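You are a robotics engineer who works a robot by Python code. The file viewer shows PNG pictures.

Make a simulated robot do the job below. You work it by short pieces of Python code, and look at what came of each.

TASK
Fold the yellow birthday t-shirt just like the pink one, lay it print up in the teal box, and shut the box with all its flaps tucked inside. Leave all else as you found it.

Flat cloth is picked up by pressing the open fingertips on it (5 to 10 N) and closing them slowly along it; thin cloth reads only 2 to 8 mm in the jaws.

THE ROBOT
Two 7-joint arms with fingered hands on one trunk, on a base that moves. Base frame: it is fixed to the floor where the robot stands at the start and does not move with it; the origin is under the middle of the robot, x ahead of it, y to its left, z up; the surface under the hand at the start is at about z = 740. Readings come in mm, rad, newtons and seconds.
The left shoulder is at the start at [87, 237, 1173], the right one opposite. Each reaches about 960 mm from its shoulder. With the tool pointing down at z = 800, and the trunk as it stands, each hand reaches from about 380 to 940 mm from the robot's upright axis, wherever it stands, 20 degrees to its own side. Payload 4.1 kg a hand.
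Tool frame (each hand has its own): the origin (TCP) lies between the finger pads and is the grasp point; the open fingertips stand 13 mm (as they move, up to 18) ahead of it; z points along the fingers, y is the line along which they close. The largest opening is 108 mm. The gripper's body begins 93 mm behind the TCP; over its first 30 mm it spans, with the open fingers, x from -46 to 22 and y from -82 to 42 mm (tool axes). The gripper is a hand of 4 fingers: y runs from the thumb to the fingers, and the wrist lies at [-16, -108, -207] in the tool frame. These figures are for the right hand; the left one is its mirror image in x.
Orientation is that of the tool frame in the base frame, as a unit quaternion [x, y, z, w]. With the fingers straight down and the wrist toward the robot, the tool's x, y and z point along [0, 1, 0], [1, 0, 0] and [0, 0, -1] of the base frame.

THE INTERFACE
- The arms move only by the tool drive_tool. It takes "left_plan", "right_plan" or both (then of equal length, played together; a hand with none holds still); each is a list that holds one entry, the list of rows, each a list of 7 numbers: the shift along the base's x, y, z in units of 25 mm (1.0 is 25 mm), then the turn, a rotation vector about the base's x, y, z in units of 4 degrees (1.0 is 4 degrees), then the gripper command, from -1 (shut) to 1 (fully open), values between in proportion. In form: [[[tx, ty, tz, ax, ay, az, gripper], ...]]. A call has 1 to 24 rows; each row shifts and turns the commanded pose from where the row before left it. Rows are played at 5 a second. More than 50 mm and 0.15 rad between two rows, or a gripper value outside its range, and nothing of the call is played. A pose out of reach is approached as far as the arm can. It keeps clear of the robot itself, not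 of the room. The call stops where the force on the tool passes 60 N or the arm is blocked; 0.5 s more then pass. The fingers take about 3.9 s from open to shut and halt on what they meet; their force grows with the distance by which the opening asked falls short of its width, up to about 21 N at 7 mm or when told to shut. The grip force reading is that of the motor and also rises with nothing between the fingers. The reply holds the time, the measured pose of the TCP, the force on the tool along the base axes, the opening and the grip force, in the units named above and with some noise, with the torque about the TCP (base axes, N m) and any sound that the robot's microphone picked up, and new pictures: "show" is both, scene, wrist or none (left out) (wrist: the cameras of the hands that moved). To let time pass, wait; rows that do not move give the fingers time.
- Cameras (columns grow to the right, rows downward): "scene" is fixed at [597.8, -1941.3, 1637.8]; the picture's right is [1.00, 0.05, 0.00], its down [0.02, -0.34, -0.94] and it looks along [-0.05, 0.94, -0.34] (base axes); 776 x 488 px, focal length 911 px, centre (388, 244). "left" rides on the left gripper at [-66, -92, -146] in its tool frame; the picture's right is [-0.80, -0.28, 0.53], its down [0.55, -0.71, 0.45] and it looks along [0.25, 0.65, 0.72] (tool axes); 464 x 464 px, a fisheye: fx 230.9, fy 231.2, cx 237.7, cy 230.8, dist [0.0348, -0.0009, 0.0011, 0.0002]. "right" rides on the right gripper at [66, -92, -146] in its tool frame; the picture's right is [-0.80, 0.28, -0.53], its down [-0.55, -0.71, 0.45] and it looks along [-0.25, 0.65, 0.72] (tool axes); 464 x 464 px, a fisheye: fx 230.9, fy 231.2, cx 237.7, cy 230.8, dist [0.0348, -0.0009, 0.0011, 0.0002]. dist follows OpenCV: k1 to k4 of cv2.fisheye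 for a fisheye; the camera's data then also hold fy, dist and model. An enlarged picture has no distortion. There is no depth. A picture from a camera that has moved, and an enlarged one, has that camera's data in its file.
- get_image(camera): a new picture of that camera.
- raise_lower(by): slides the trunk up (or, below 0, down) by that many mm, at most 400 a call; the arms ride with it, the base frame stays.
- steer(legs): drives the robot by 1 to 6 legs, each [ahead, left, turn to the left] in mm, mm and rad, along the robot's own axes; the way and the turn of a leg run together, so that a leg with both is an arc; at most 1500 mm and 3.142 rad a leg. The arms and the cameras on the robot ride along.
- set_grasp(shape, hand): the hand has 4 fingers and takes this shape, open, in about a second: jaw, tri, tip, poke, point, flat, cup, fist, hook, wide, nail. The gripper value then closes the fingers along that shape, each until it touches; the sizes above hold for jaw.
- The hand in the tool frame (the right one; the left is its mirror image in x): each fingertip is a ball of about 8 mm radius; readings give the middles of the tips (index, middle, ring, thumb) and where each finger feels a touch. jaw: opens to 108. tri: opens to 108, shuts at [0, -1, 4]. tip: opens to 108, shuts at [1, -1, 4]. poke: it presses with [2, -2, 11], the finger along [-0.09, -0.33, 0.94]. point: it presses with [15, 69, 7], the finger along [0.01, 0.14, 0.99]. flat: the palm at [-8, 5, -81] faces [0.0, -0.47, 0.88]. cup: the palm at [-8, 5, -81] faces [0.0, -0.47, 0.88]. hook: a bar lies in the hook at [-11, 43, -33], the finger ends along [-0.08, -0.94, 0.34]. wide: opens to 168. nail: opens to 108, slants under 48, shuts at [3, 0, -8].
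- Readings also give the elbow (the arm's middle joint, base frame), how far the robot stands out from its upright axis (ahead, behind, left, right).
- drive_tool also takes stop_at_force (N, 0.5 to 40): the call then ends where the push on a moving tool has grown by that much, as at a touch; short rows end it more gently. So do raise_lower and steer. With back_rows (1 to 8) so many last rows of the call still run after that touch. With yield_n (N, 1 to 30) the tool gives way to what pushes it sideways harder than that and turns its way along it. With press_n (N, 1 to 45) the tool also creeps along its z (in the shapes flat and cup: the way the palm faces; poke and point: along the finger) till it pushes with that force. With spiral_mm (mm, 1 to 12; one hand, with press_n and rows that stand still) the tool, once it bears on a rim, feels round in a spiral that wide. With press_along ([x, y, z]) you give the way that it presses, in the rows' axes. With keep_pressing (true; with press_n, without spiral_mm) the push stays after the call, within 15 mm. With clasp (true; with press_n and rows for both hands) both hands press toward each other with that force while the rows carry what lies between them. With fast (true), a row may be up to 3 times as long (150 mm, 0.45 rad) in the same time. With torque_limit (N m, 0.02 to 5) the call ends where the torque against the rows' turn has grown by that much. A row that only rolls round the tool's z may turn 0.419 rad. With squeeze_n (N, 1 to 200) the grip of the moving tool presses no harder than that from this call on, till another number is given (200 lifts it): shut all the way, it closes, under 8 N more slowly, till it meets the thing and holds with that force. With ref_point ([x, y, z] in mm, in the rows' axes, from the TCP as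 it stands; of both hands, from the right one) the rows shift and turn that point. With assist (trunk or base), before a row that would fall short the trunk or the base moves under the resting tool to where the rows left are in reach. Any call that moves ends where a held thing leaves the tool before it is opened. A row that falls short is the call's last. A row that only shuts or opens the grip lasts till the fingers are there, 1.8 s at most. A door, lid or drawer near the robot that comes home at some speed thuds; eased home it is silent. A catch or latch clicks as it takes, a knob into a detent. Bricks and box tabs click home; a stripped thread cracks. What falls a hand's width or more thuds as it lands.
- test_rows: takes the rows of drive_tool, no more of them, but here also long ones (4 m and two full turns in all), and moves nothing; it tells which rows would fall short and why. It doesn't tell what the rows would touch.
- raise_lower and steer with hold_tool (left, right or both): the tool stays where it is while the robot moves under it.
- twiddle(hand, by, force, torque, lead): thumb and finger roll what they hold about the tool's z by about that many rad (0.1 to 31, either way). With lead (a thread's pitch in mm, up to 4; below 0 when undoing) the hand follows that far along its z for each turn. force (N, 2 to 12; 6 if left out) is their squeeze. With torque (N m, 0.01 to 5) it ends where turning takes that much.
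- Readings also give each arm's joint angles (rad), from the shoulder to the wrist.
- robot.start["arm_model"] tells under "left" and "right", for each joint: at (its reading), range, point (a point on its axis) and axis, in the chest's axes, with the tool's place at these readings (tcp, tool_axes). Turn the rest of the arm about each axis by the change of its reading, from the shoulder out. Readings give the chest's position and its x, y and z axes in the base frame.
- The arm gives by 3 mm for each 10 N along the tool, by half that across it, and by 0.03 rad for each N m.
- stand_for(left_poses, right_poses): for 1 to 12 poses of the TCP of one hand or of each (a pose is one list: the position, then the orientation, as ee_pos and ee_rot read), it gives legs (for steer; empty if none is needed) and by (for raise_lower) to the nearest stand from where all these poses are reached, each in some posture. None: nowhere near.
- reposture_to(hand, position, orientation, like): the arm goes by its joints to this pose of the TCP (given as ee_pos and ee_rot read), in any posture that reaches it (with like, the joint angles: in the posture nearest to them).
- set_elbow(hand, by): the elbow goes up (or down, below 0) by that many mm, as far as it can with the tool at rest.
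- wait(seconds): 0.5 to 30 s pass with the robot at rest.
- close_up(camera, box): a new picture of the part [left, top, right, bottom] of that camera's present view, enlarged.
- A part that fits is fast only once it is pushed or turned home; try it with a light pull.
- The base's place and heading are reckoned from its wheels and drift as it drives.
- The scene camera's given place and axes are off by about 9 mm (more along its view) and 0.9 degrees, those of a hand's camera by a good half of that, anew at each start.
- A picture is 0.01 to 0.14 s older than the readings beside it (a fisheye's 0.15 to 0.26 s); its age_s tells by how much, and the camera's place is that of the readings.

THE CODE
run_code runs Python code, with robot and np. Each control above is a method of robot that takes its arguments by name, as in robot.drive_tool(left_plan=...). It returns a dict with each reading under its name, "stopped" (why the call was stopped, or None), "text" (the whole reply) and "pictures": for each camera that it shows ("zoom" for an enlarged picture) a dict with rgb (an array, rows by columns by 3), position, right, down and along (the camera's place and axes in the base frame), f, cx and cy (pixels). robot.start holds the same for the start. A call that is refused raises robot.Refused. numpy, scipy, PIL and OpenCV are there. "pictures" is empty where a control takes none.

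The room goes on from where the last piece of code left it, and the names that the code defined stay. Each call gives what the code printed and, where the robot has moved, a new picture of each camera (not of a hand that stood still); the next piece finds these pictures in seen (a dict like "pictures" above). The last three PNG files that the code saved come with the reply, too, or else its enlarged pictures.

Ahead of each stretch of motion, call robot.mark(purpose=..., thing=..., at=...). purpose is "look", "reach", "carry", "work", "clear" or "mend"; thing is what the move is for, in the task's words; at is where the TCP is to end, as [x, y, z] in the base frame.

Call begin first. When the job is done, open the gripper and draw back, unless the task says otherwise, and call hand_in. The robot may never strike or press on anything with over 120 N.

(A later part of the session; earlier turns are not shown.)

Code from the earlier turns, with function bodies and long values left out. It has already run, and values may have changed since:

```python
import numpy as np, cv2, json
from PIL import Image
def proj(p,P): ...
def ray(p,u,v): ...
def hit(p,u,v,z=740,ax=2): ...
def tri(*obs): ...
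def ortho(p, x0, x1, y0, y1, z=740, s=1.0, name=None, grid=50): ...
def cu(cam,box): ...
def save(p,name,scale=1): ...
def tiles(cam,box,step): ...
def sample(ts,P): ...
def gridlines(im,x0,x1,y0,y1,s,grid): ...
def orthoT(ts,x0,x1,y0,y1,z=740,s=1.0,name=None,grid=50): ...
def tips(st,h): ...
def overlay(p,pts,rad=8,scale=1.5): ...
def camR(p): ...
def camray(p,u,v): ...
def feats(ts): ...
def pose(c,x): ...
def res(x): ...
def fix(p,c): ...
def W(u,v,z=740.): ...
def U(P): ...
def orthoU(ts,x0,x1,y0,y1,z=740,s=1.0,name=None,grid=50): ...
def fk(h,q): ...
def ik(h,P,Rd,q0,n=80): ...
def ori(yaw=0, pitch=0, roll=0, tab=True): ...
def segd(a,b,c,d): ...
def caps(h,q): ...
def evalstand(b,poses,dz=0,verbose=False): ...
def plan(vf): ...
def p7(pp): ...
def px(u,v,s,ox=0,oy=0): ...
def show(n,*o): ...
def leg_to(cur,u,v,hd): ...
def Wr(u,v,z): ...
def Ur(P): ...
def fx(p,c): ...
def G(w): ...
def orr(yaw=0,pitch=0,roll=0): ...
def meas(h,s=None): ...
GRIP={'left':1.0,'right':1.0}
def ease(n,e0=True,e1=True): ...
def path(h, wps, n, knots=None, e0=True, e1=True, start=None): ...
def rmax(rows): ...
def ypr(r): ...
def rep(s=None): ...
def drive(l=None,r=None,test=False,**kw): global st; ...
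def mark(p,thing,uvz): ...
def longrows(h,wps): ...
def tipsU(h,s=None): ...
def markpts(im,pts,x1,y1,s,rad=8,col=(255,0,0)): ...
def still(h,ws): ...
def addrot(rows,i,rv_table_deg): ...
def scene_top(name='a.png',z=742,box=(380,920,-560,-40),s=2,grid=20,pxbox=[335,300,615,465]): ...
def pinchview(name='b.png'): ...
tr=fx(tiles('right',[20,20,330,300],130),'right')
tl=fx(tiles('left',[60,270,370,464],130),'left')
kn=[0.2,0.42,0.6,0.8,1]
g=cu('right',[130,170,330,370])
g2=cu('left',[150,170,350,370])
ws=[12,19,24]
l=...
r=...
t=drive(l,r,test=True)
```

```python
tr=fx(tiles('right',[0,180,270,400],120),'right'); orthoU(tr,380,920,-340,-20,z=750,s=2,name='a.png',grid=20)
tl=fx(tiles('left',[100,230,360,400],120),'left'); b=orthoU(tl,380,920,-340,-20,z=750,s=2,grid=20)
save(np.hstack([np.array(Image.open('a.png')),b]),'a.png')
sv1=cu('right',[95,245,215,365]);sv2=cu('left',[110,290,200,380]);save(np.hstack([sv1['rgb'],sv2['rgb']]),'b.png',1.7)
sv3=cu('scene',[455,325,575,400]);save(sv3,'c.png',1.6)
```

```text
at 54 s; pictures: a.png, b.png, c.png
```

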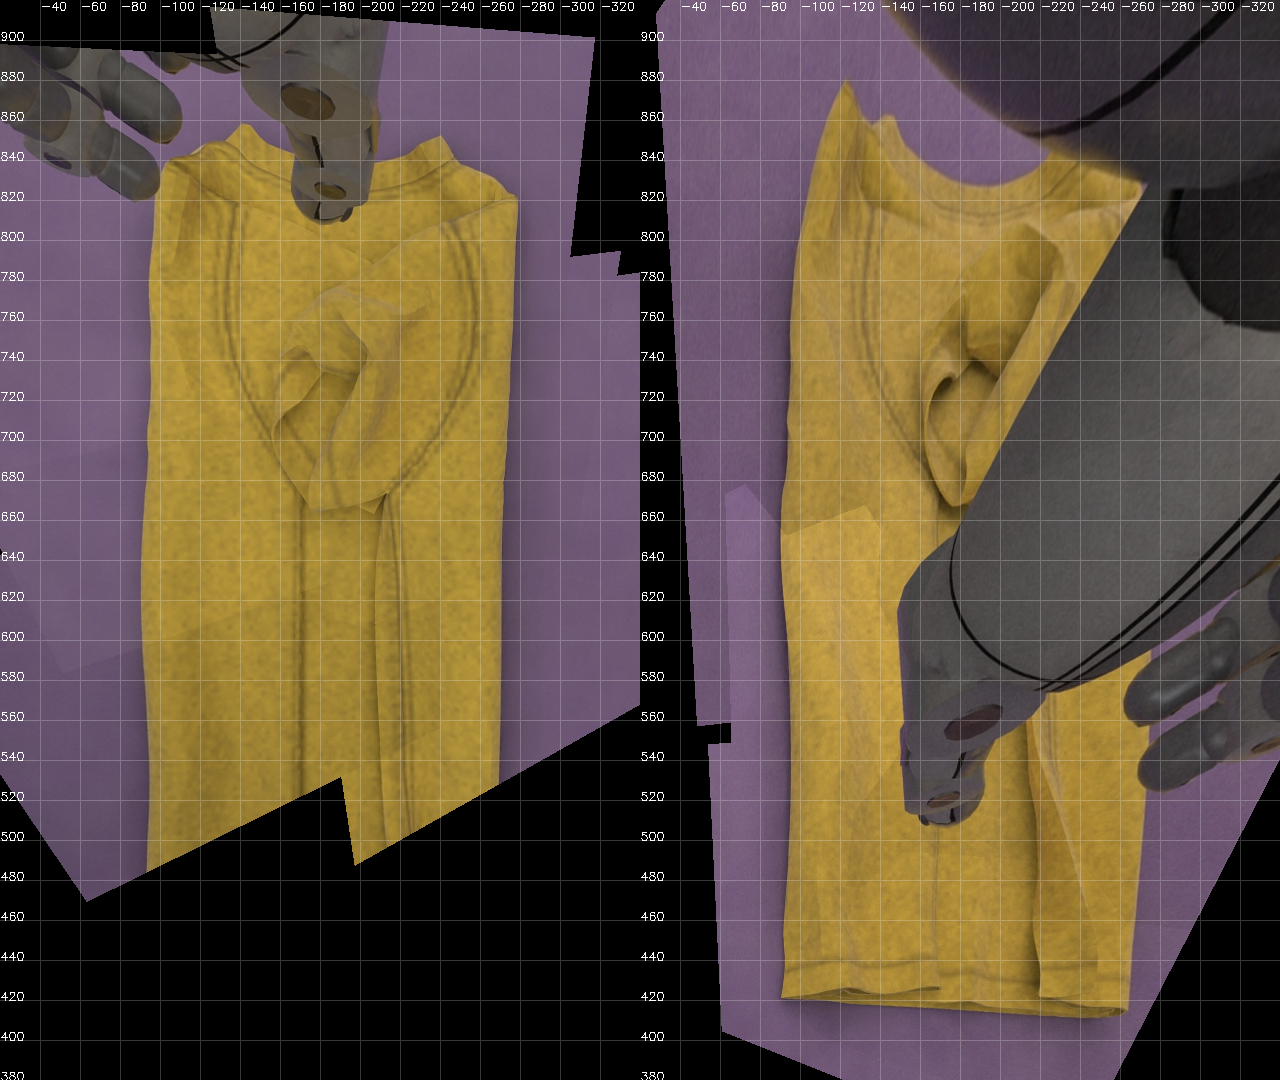

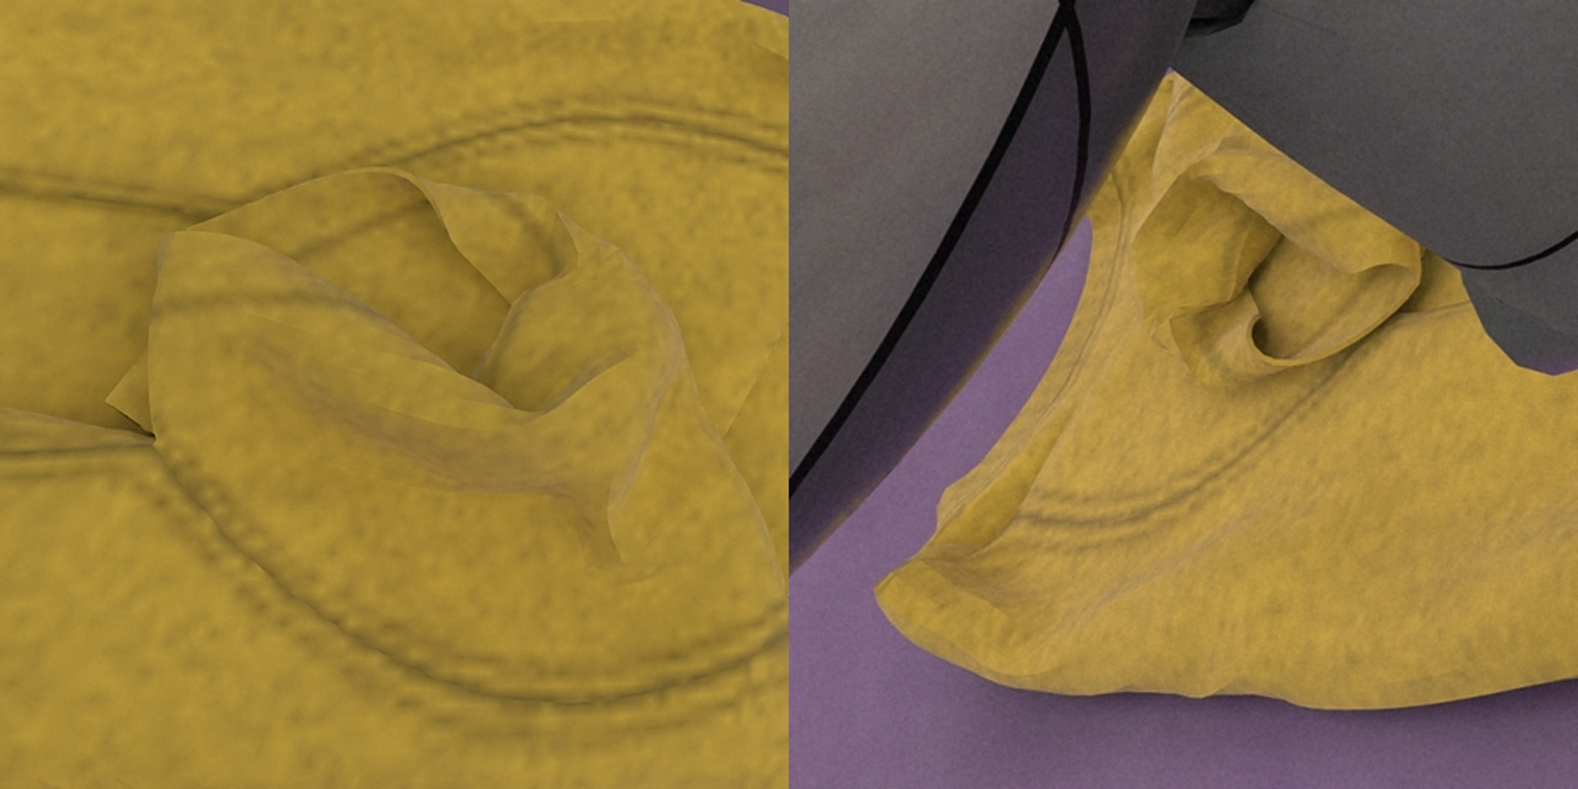

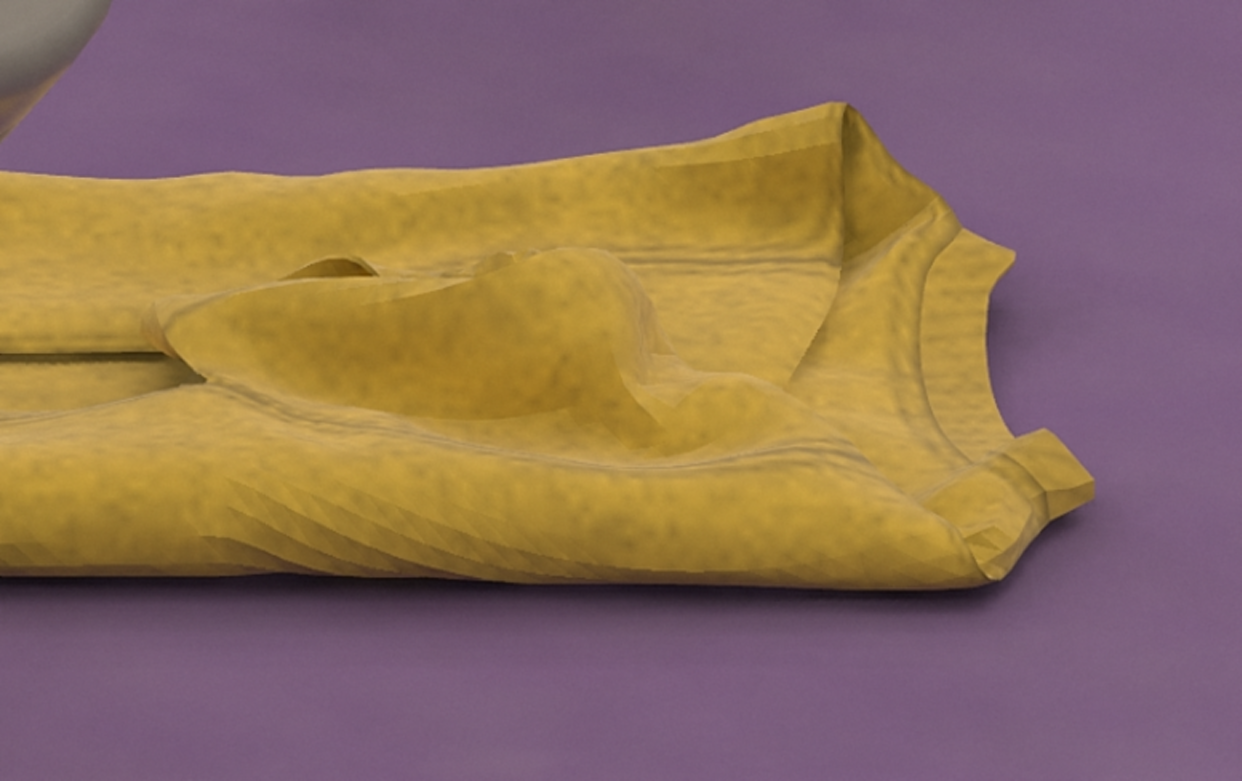

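```python
SV1=fx(sv1,'right');SV2=fx(sv2,'left');SV3=fx(sv3,'scene')
def epi(pa,uv,pb,zs=(745,755,765,775,785,795)):
    return [(z,np.round(U(hit(pa,*uv,z=z))[:2]),np.round(proj(pb,hit(pa,*uv,z=z)))) for z in zs]
pts={'B':(170,235),'e1':(300,265),'e2':(420,345),'curl':(530,412),'e3':(630,350),'low':(420,185),'lowin':(512,300),'seam':(680,345),'notch':(622,560)}
imL=cv2.resize(sv2['rgb'],None,fx=2.4,fy=2.4,interpolation=cv2.INTER_CUBIC); imS=cv2.resize(sv3['rgb'],None,fx=1.8,fy=1.8,interpolation=cv2.INTER_CUBIC)
cols=[(255,0,0),(0,255,0),(0,0,255),(255,0,255),(0,255,255),(255,255,255),(0,0,0),(255,128,0),(128,0,255)]
for (k,uv),c in zip(pts.items(),cols):
    a=px(*uv,1.7)
    print(k,c,[(z,tuple(np.round(U(hit(SV1,*a,z=z))[:2]))) for z in(750,760,770,780)])
    for im,pb,s in((imL,SV2,2.4),(imS,SV3,1.8)):
        q=[tuple(int(v) for v in (proj(pb,hit(SV1,*a,z=z))+.5)*s) for z in(750,760,770,780)]
        for i,w in enumerate(q): cv2.circle(im,w,2+i,c,1)
        cv2.line(im,q[0],q[-1],c,1)
save(imL,'a.png');save(imS,'b.png')
```

```text
B (255, 0, 0) [(750, (np.float64(665.0), np.float64(-176.0))), (760, (np.float64(666.0), np.float64(-177.0))), (770, (np.float64(666.0), np.float64(-179.0))), (780, (np.float64(667.0), np.float64(-181.0)))]
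e1 (0, 255, 0) [(750, (np.float64(690.0), np.float64(-178.0))), (760, (np.float64(690.0), np.float64(-180.0))), (770, (np.float64(689.0), np.float64(-182.0))), (780, (np.float64(689.0), np.float64(-183.0)))]
e2 (0, 0, 255) [(750, (np.float64(717.0), np.float64(-192.0))), (760, (np.float64(716.0), np.float64(-193.0))), (770, (np.float64(714.0), np.float64(-194.0))), (780, (np.float64(713.0), np.float64(-195.0)))]
curl (255, 0, 255) [(750, (np.float64(743.0), np.float64(-204.0))), (760, (np.float64(740.0), np.float64(-204.0))), (770, (np.float64(738.0), np.float64(-205.0))), (780, (np.float64(735.0), np.float64(-206.0)))]
e3 (0, 255, 255) [(750, (np.float64(763.0), np.float64(-189.0))), (760, (np.float64(760.0), np.float64(-190.0))), (770, (np.float64(757.0), np.float64(-191.0))), (780, (np.float64(754.0), np.float64(-193.0)))]
low (255, 255, 255) [(750, (np.float64(710.0), np.float64(-158.0))), (760, (np.float64(709.0), np.float64(-161.0))), (770, (np.float64(707.0), np.float64(-163.0))), (780, (np.float64(706.0), np.float64(-165.0)))]
lowin (0, 0, 0) [(750, (np.float64(734.0), np.float64(-181.0))), (760, (np.float64(732.0), np.float64(-182.0))), (770, (np.float64(730.0), np.float64(-184.0))), (780, (np.float64(728.0), np.float64(-185.0)))]
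seam (255, 128, 0) [(750, (np.float64(775.0), np.float64(-186.0))), (760, (np.float64(772.0), np.float64(-188.0))), (770, (np.float64(768.0), np.float64(-189.0))), (780, (np.float64(765.0), np.float64(-191.0)))]
notch (128, 0, 255) [(750, (np.float64(768.0), np.float64(-232.0))), (760, (np.float64(764.0), np.float64(-231.0))), (770, (np.float64(761.0), np.float64(-231.0))), (780, (np.float64(758.0), np.float64(-231.0)))]
at 54 s; pictures: a.png, b.png
```

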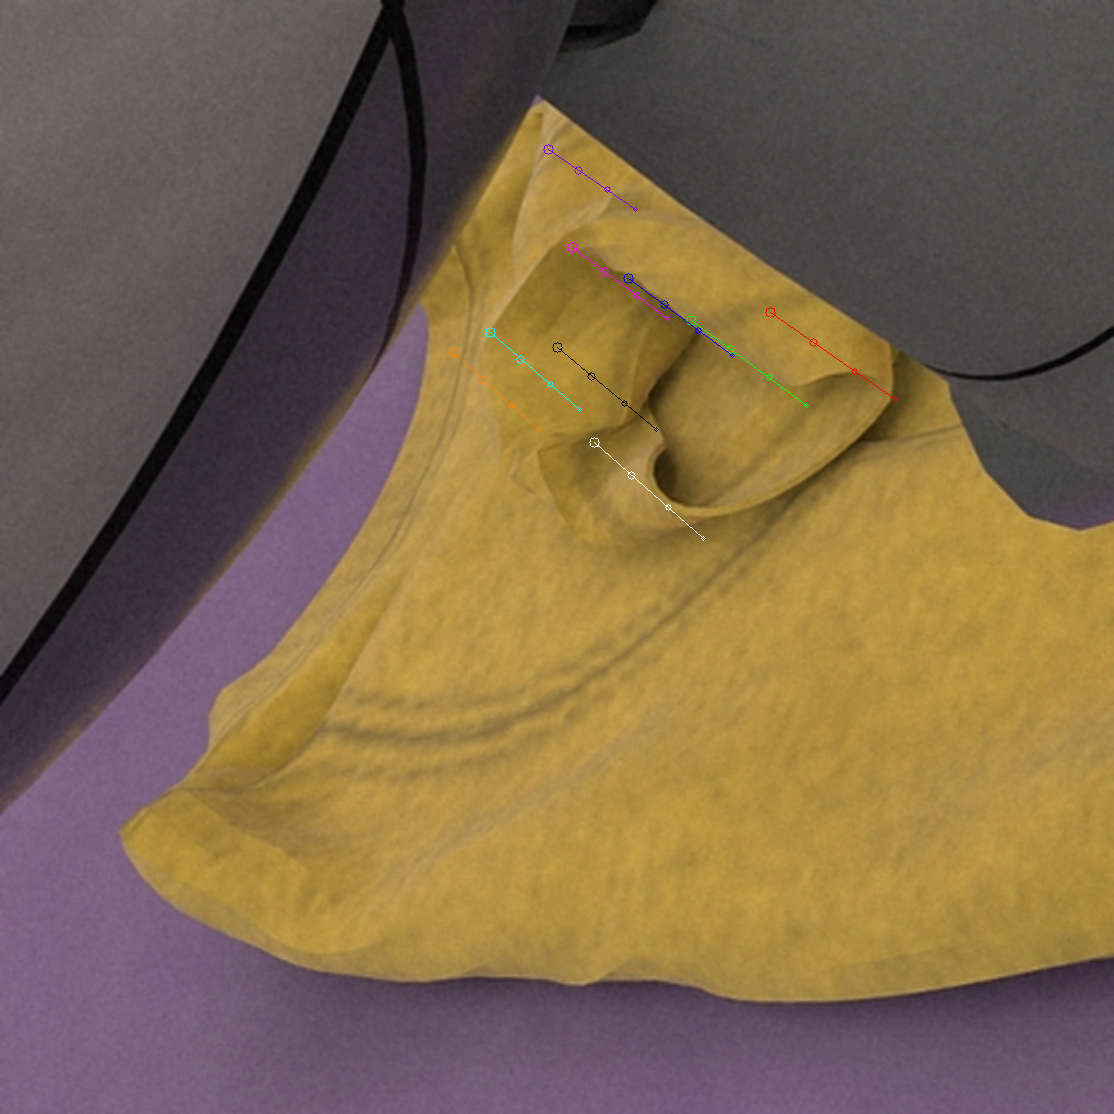

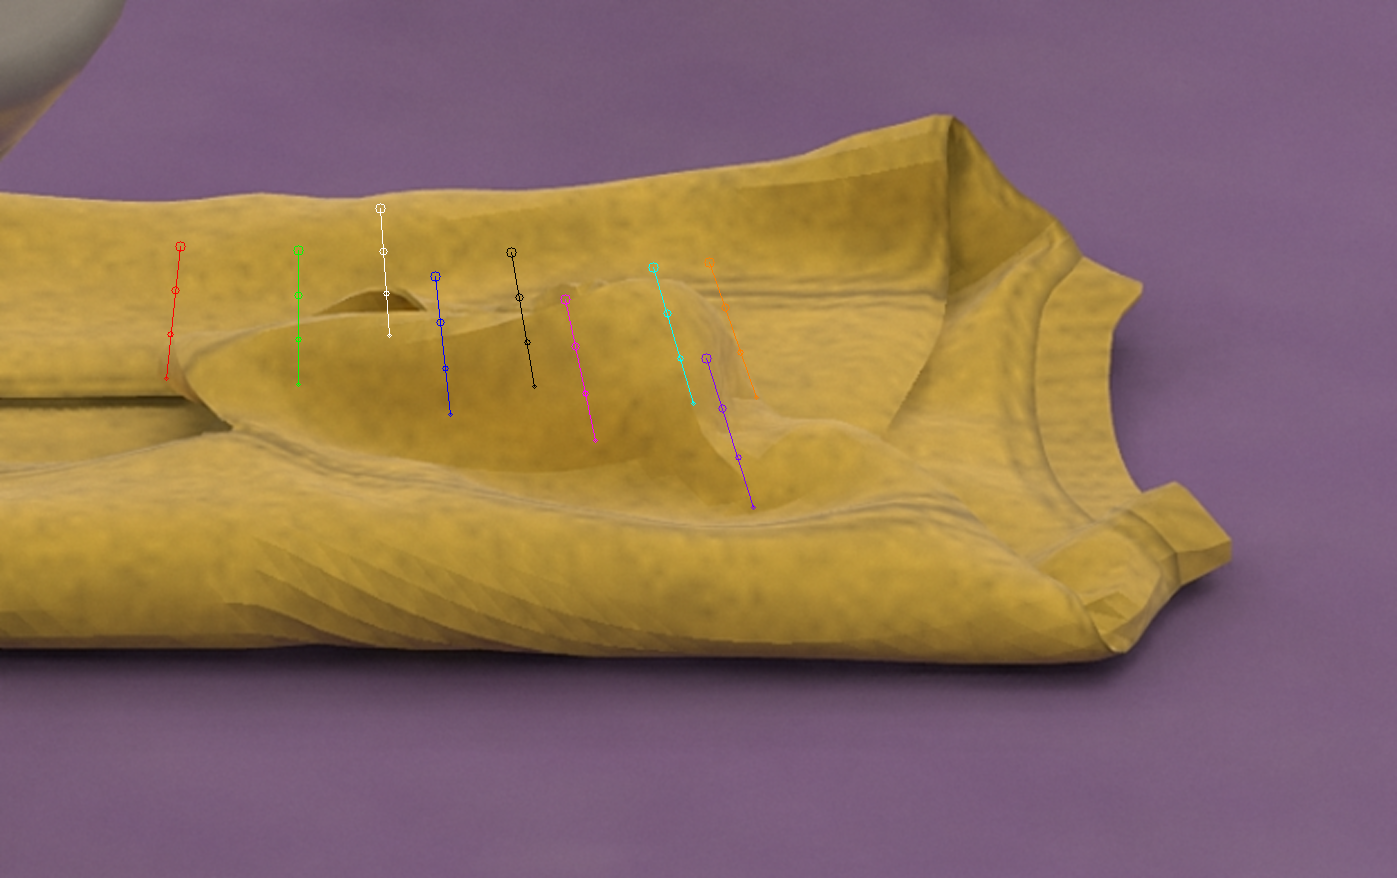

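```python
mark('mend','yellow birthday t-shirt',(731,-183,763))
st=robot.set_grasp(shape='tip',hand='right'); GRIP['right']=1.0; rep()
r=path('right',[((735,-182,830),(18,0,0),40),((731,-183,803),(8,0,0),22)],16,knots=[0.75,1])
t=drive(None,r,test=True)
if 'every row is in reach' in t['text']: drive(None,r)
save(cu('right',[150,200,310,360]),'b.png',2)
save(cu('scene',[455,315,575,390]),'c.png',1.6)
```

```text
t 55.0 stopped: None
left [ 465.4 -150.1  860.2] ypr [-75.   12.    0.2] F [ 0.9  0.5 -0.8] w 36.8 gf 0.0 q [1.016, 1.244, -1.503, 2.51, 0.956, -0.452, 0.145] elb [ 285.  288. 1137.]
   tips [[-8.7, 27.9, 4.2], [9.2, 28.7, 5.3], [28.6, 28.2, 1.0], [2.3, -28.2, 3.7]]
right [ 765.  -174.7  874.4] ypr [69.9 -4.7  0. ] F [-1.   2.2  0.9] w 99.2 gf 0.1 q [0.991, 0.372, -0.742, 1.538, 0.991, -1.361, -0.005] elb [ 549. -531.  994.]
   tips [[2.9, 60.4, 1.9], [-11.0, -4.0, -45.9], [-26.7, -6.7, -56.8], [-6.6, -60.0, 1.4]]
[(np.float64(7.9), np.float64(0.084))]
every row is in reach
right fingertips at the last pose, as now bent (base frame): [[804.0, -120.0, 800.0], [743.0, -144.0, 854.0], [743.0, -162.0, 863.0], [687.0, -154.0, 801.0]]
t 59.2 stopped: None
left [ 465.4 -150.1  860.1] ypr [-75.   12.    0.2] F [ 1.   0.5 -0.9] w 36.8 gf 0.1 q [1.016, 1.243, -1.504, 2.508, 0.956, -0.452, 0.143] elb [ 286.  287. 1137.]
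   tips [[-8.7, 27.9, 4.2], [9.2, 28.7, 5.3], [28.6, 28.2, 1.0], [2.3, -28.2, 3.7]]
right [ 730.6 -183.3  802.5] ypr [ 8.1 -0.  -0.2] F [-0.1  0.4  2.7] w 20.6 gf 0.0 q [0.749, 0.208, -0.874, 1.646, 0.141, -1.6, 1.101] elb [ 479. -503.  901.]
   tips [[1.5, 17.2, 3.4], [-9.7, -4.1, -51.8], [-26.8, -8.2, -59.8], [-0.2, -19.3, 3.5]]
   right joints allow a turn about the tool's z of [0.873, -2.618]
at 59 s; pictures: scene, right, b.png, c.png
```

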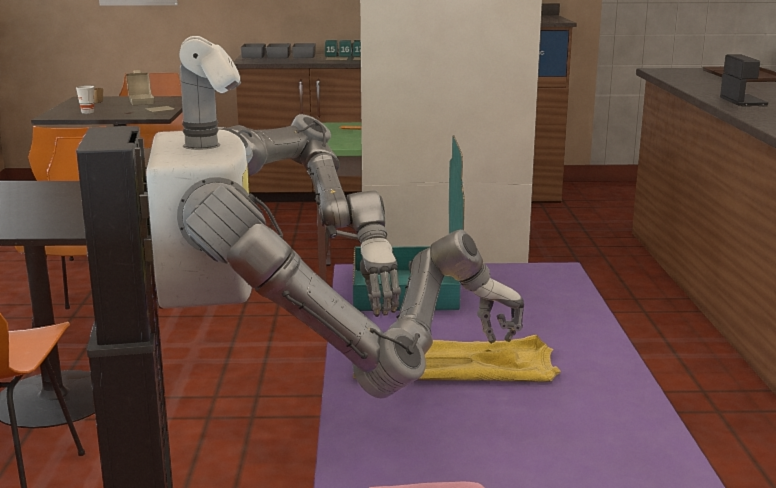

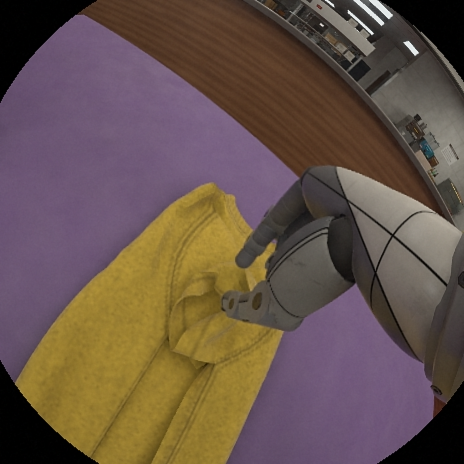

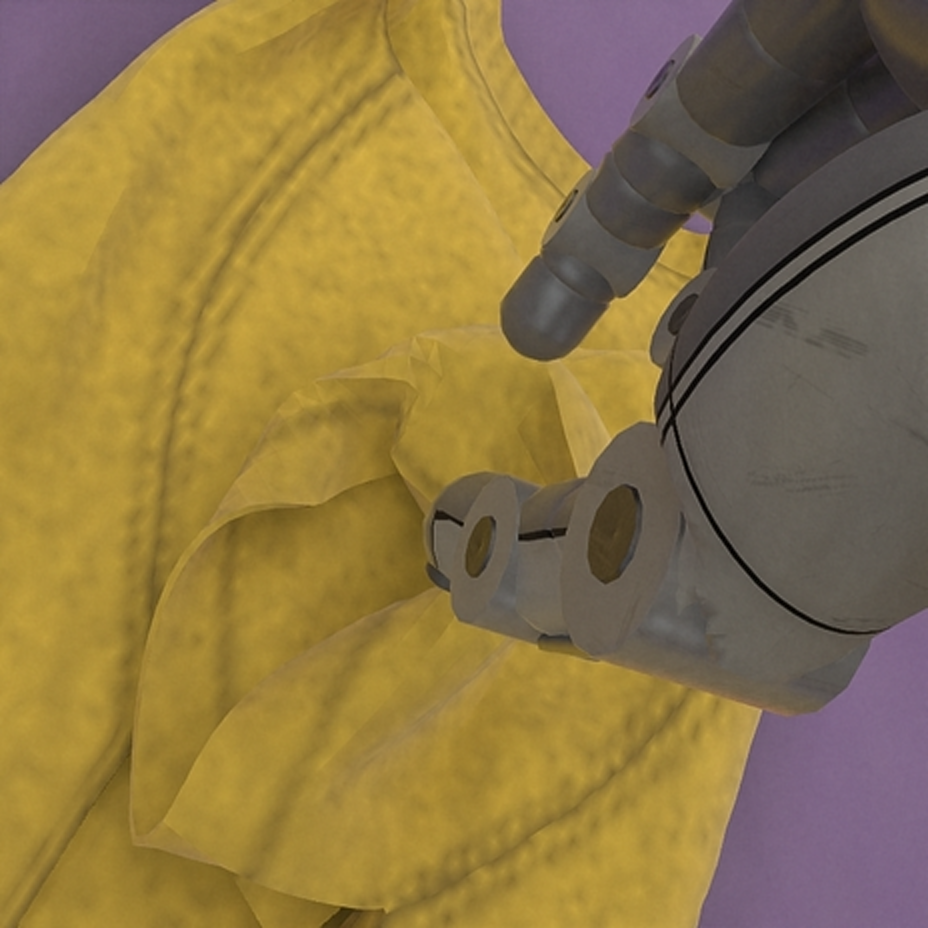

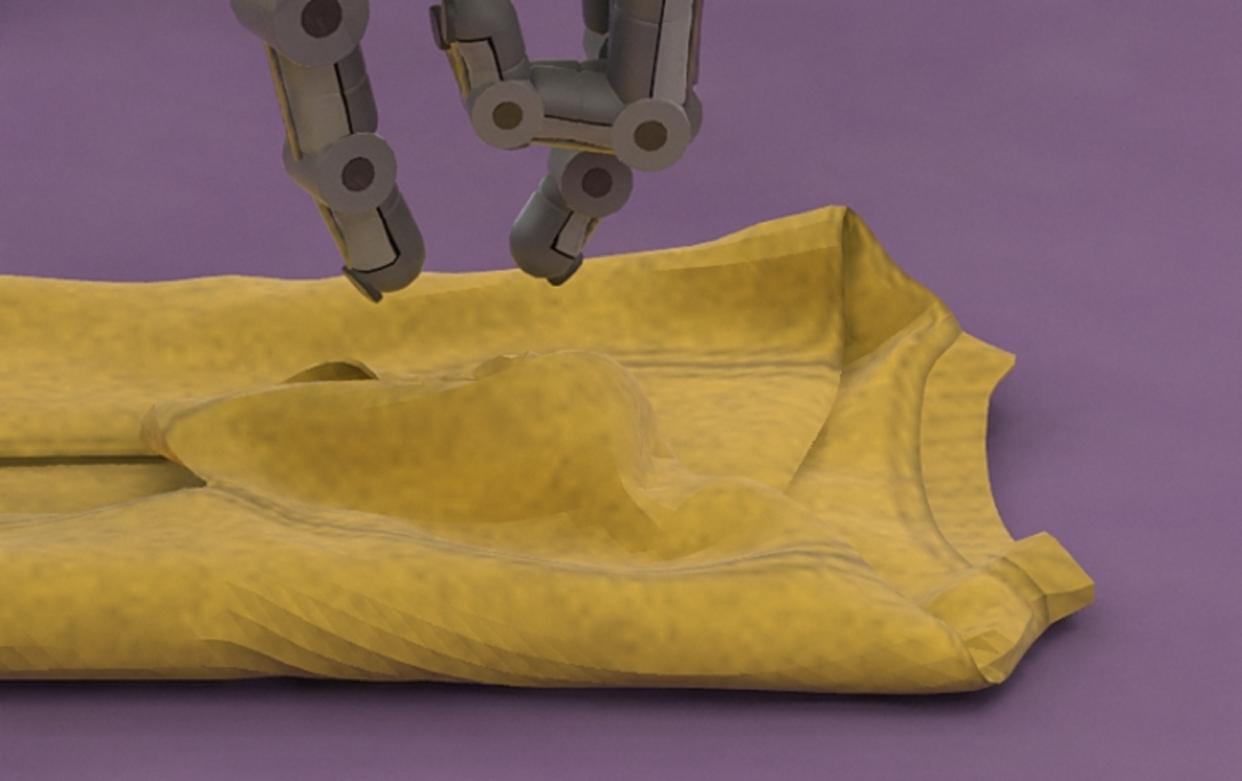

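```python
SV4=fx(cu('right',[165,245,275,355]),'right')
def sweep(A,B,box,zs,s=4,win=21):
    best=None
    def pre(im):
        g=im.astype(np.float32).mean(-1); g=cv2.GaussianBlur(g,(0,0),1.0)-cv2.GaussianBlur(g,(0,0),5); return g
    sc=[]
    for z in zs:
        a=pre(orthoU(A,*box,z=z,s=s,grid=0));b=pre(orthoU(B,*box,z=z,s=s,grid=0))
        f=lambda x:cv2.GaussianBlur(x,(0,0),win/3)
        sc.append(f(a*b)/np.sqrt(f(a*a)*f(b*b)+1e-3))
    sc=np.array(sc);return zs[sc.argmax(0)],sc.max(0)
box=(660,790,-250,-130); zs=np.arange(742,786,0.7)
H,C=sweep(SV1,SV4,box,zs,win=30)
v=cv2.applyColorMap(np.uint8((H-742)/44*255),cv2.COLORMAP_JET)[...,::-1].copy(); v[C<0.4]=0
v=gridlines(v,*box,4,10)
a=orthoU(SV1,*box,z=760,s=4,grid=10);b=orthoU(SV4,*box,z=760,s=4,grid=10)
save(np.hstack([a,b,v]),'a.png')
for u in range(770,690,-8): print(u,[int(H[int((790-u)*4),int((-130-w)*4)]) if C[int((790-u)*4),int((-130-w)*4)]>0.4 else 0 for w in range(-150,-215,-6)])
print(list(range(-150,-215,-6)))
```

```text
770 [0, 0, 0, 0, 0, 0, 0, 0, 0, 0, 753]
762 [0, 0, 0, 0, 0, 0, 0, 0, 0, 764, 0]
754 [749, 0, 0, 0, 0, 0, 0, 0, 0, 0, 755]
746 [0, 0, 0, 0, 0, 0, 773, 0, 783, 0, 0]
738 [751, 0, 0, 0, 0, 763, 752, 750, 0, 0, 0]
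730 [751, 0, 767, 770, 0, 760, 759, 0, 0, 0, 0]
722 [751, 0, 0, 772, 763, 763, 752, 0, 0, 0, 0]
714 [751, 0, 0, 0, 0, 753, 0, 0, 0, 0, 0]
706 [751, 0, 768, 783, 774, 0, 773, 773, 0, 0, 0]
698 [0, 0, 0, 753, 753, 0, 0, 774, 0, 0, 0]
[-150, -156, -162, -168, -174, -180, -186, -192, -198, -204, -210]
at 59 s; pictures: a.png
```

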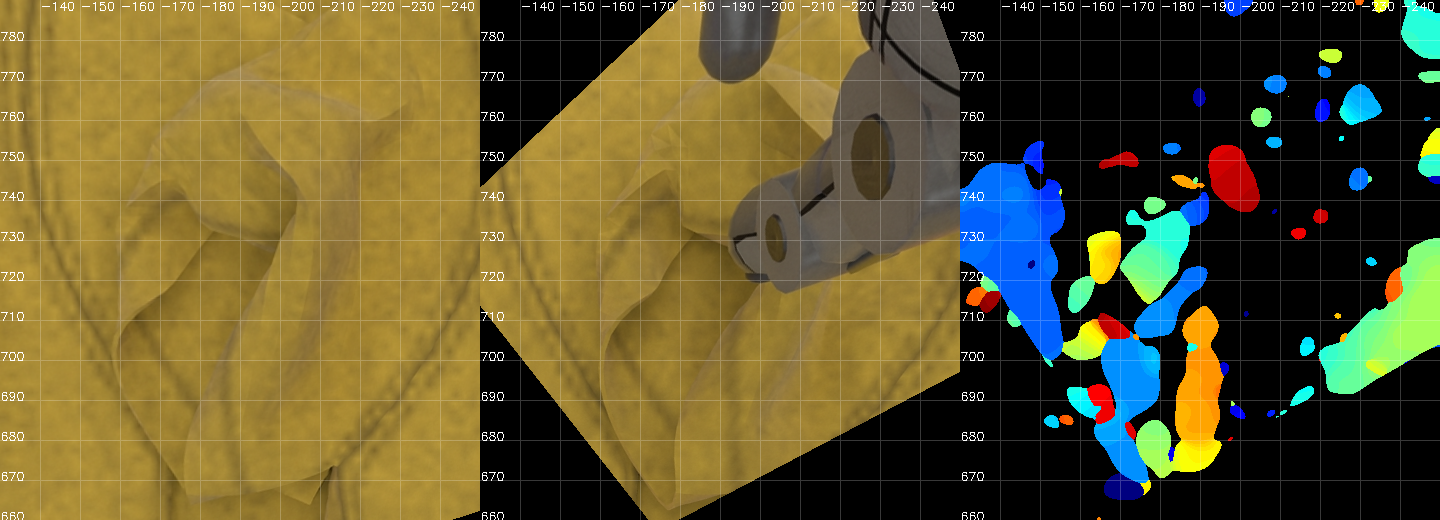

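```python
r=path('right',[((734,-185,763),(5,0,0),20)],5)
GRIP['right']=G(20); r+=still('right',[15,10,5,0,0,0])
drive(None,r)
save(cu('right',[150,200,310,360]),'b.png',2)
save(cu('scene',[455,315,575,390]),'c.png',1.6)
save(cu('left',[105,290,205,390]),'a.png',2)
```

```text
t 62.3 stopped: None
left [ 465.4 -150.1  860.2] ypr [-75.   12.    0.2] F [ 1.1  0.3 -0.3] w 36.8 gf 0.1 q [1.019, 1.244, -1.503, 2.51, 0.96, -0.454, 0.145] elb [ 286.  288. 1137.]
   tips [[-8.7, 27.9, 4.2], [9.2, 28.7, 5.3], [28.6, 28.2, 1.0], [2.3, -28.2, 3.7]]
right [ 734.3 -185.3  763.7] ypr [ 5.  -0.2 -0.1] F [0.5 1.1 2.8] w 7.5 gf 21.4 q [0.73, 0.206, -0.92, 1.567, 0.113, -1.536, 1.18] elb [ 473. -504.  894.]
   tips [[2.8, 6.8, 2.5], [-9.2, -3.3, -62.9], [-26.9, -4.4, -71.3], [1.9, -6.1, 1.8]]
   left_mean force [0.89, 0.61, -0.48]
   right_mean force [0.38, 1.14, 2.84]
   right joints allow a turn about the tool's z of [1.222, -2.618]
at 62 s; pictures: scene, right, b.png, c.png, a.png
```

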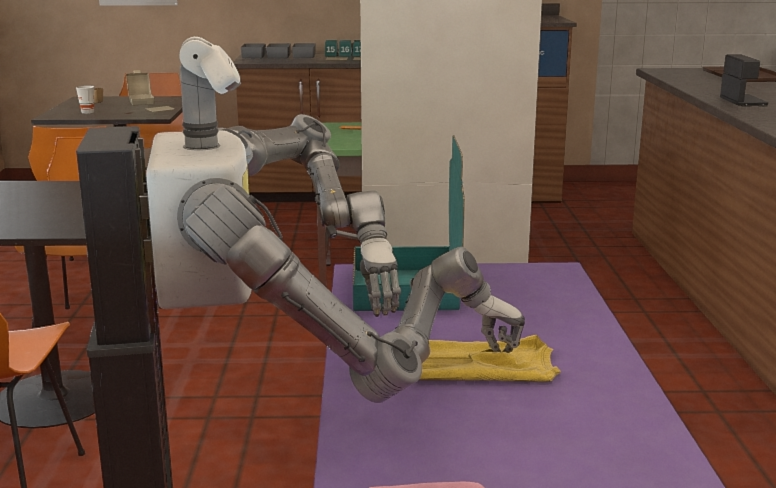

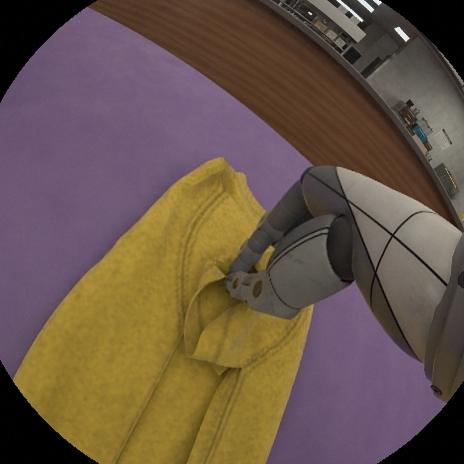

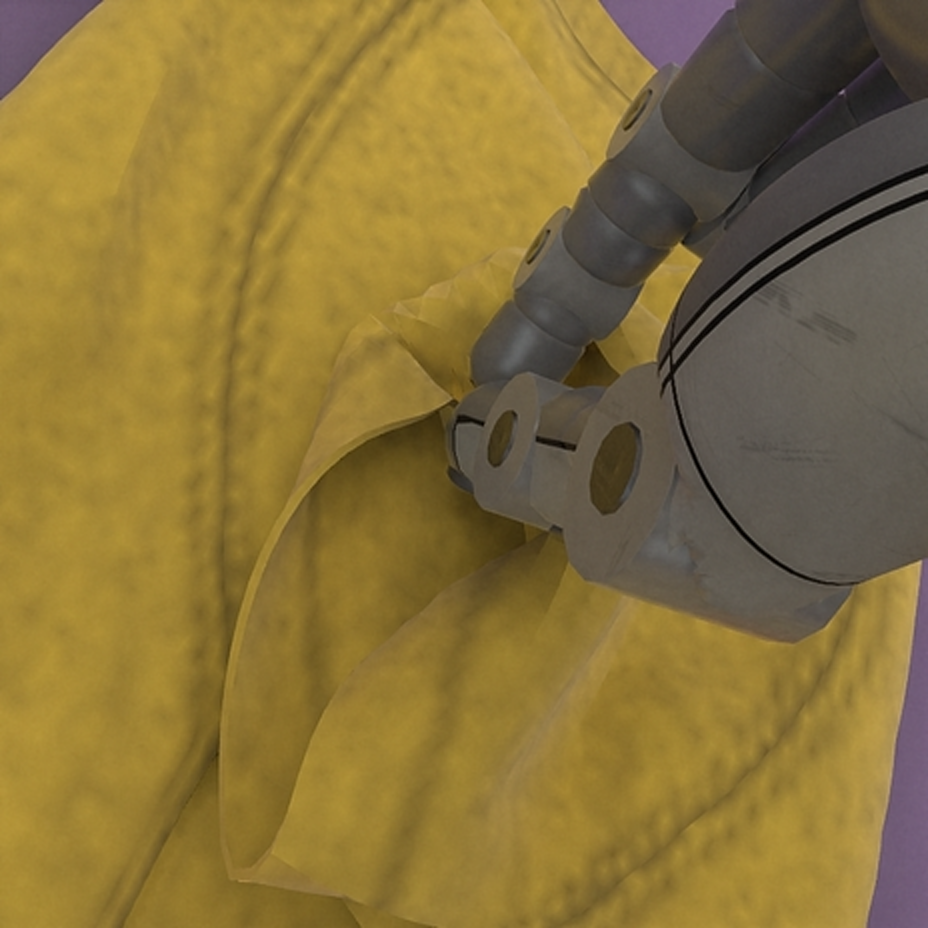

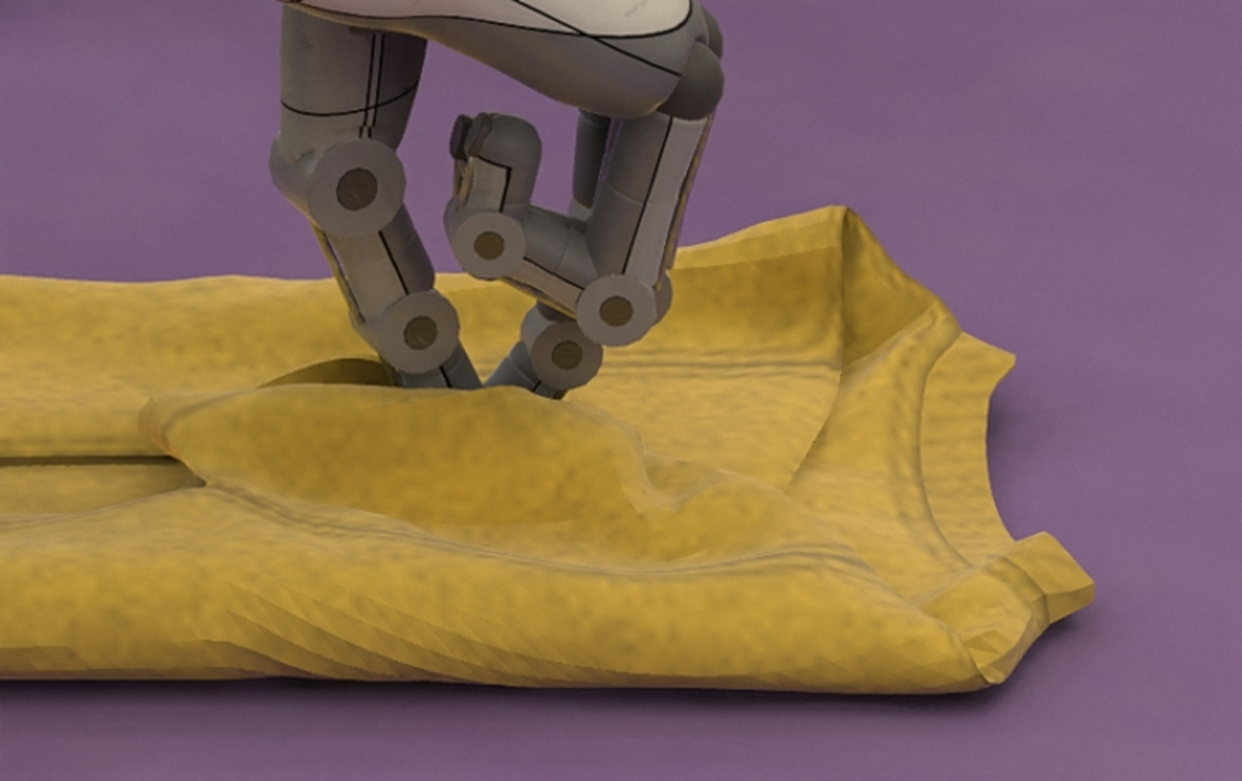

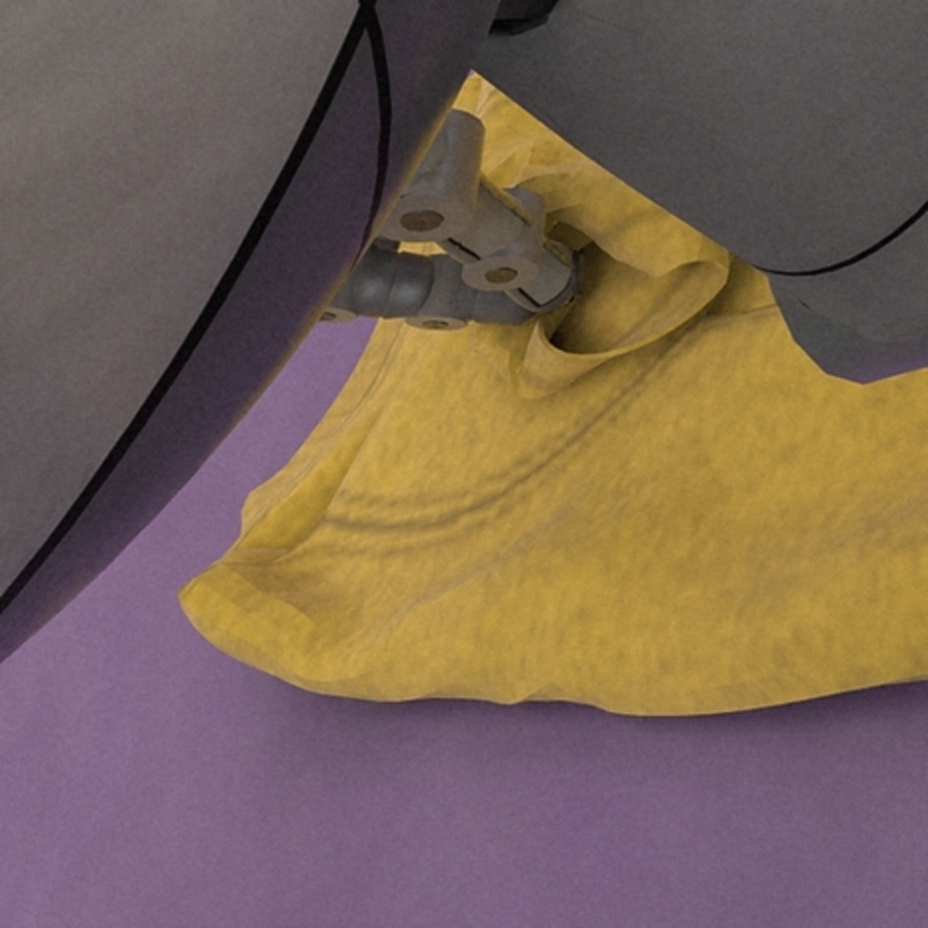

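```python
mark('mend','yellow birthday t-shirt',(738,-130,768))
r=path('right',[((735,-165,774),(5,0,-8),None),((738,-131,768),(5,0,-20),None)],8)
drive(None,r)
save(cu('right',[150,200,350,400]),'b.png',2)
save(cu('scene',[455,315,575,390]),'c.png',1.6)
save(cu('left',[105,290,205,390]),'a.png',2)
```

```text
t 63.7 stopped: stopped in row 5 (right hand): the held thing left the tool; the commanded pose is now the measured one
left [ 465.4 -149.6  860.1] ypr [-75.   12.    0.2] F [ 0.8  0.5 -0.7] w 36.8 gf 0.1 q [1.019, 1.244, -1.503, 2.512, 0.958, -0.456, 0.145] elb [ 286.  287. 1137.]
   tips [[-8.7, 27.9, 4.2], [9.2, 28.7, 5.3], [28.6, 28.2, 1.0], [2.3, -28.2, 3.7]]
right [ 735.7 -153.7  773.5] ypr [  4.8   0.1 -11.8] F [-0.9  1.1  2.5] w 0.0 gf 0.0 q [0.857, 0.089, -1.0, 1.384, 0.093, -1.658, 1.15] elb [ 489. -444.  922.]
   tips [[0.8, 6.7, 4.4], [-10.1, -3.3, -50.9], [-26.2, -7.0, -60.2], [0.4, -6.7, 3.8]]
   right joints allow a turn about the tool's z of [0.175, -2.269]
   stopped in row 5 (right hand) the held thing left the tool; the commanded pose is now the measured one
at 66 s; pictures: scene, right, b.png, c.png, a.png
```

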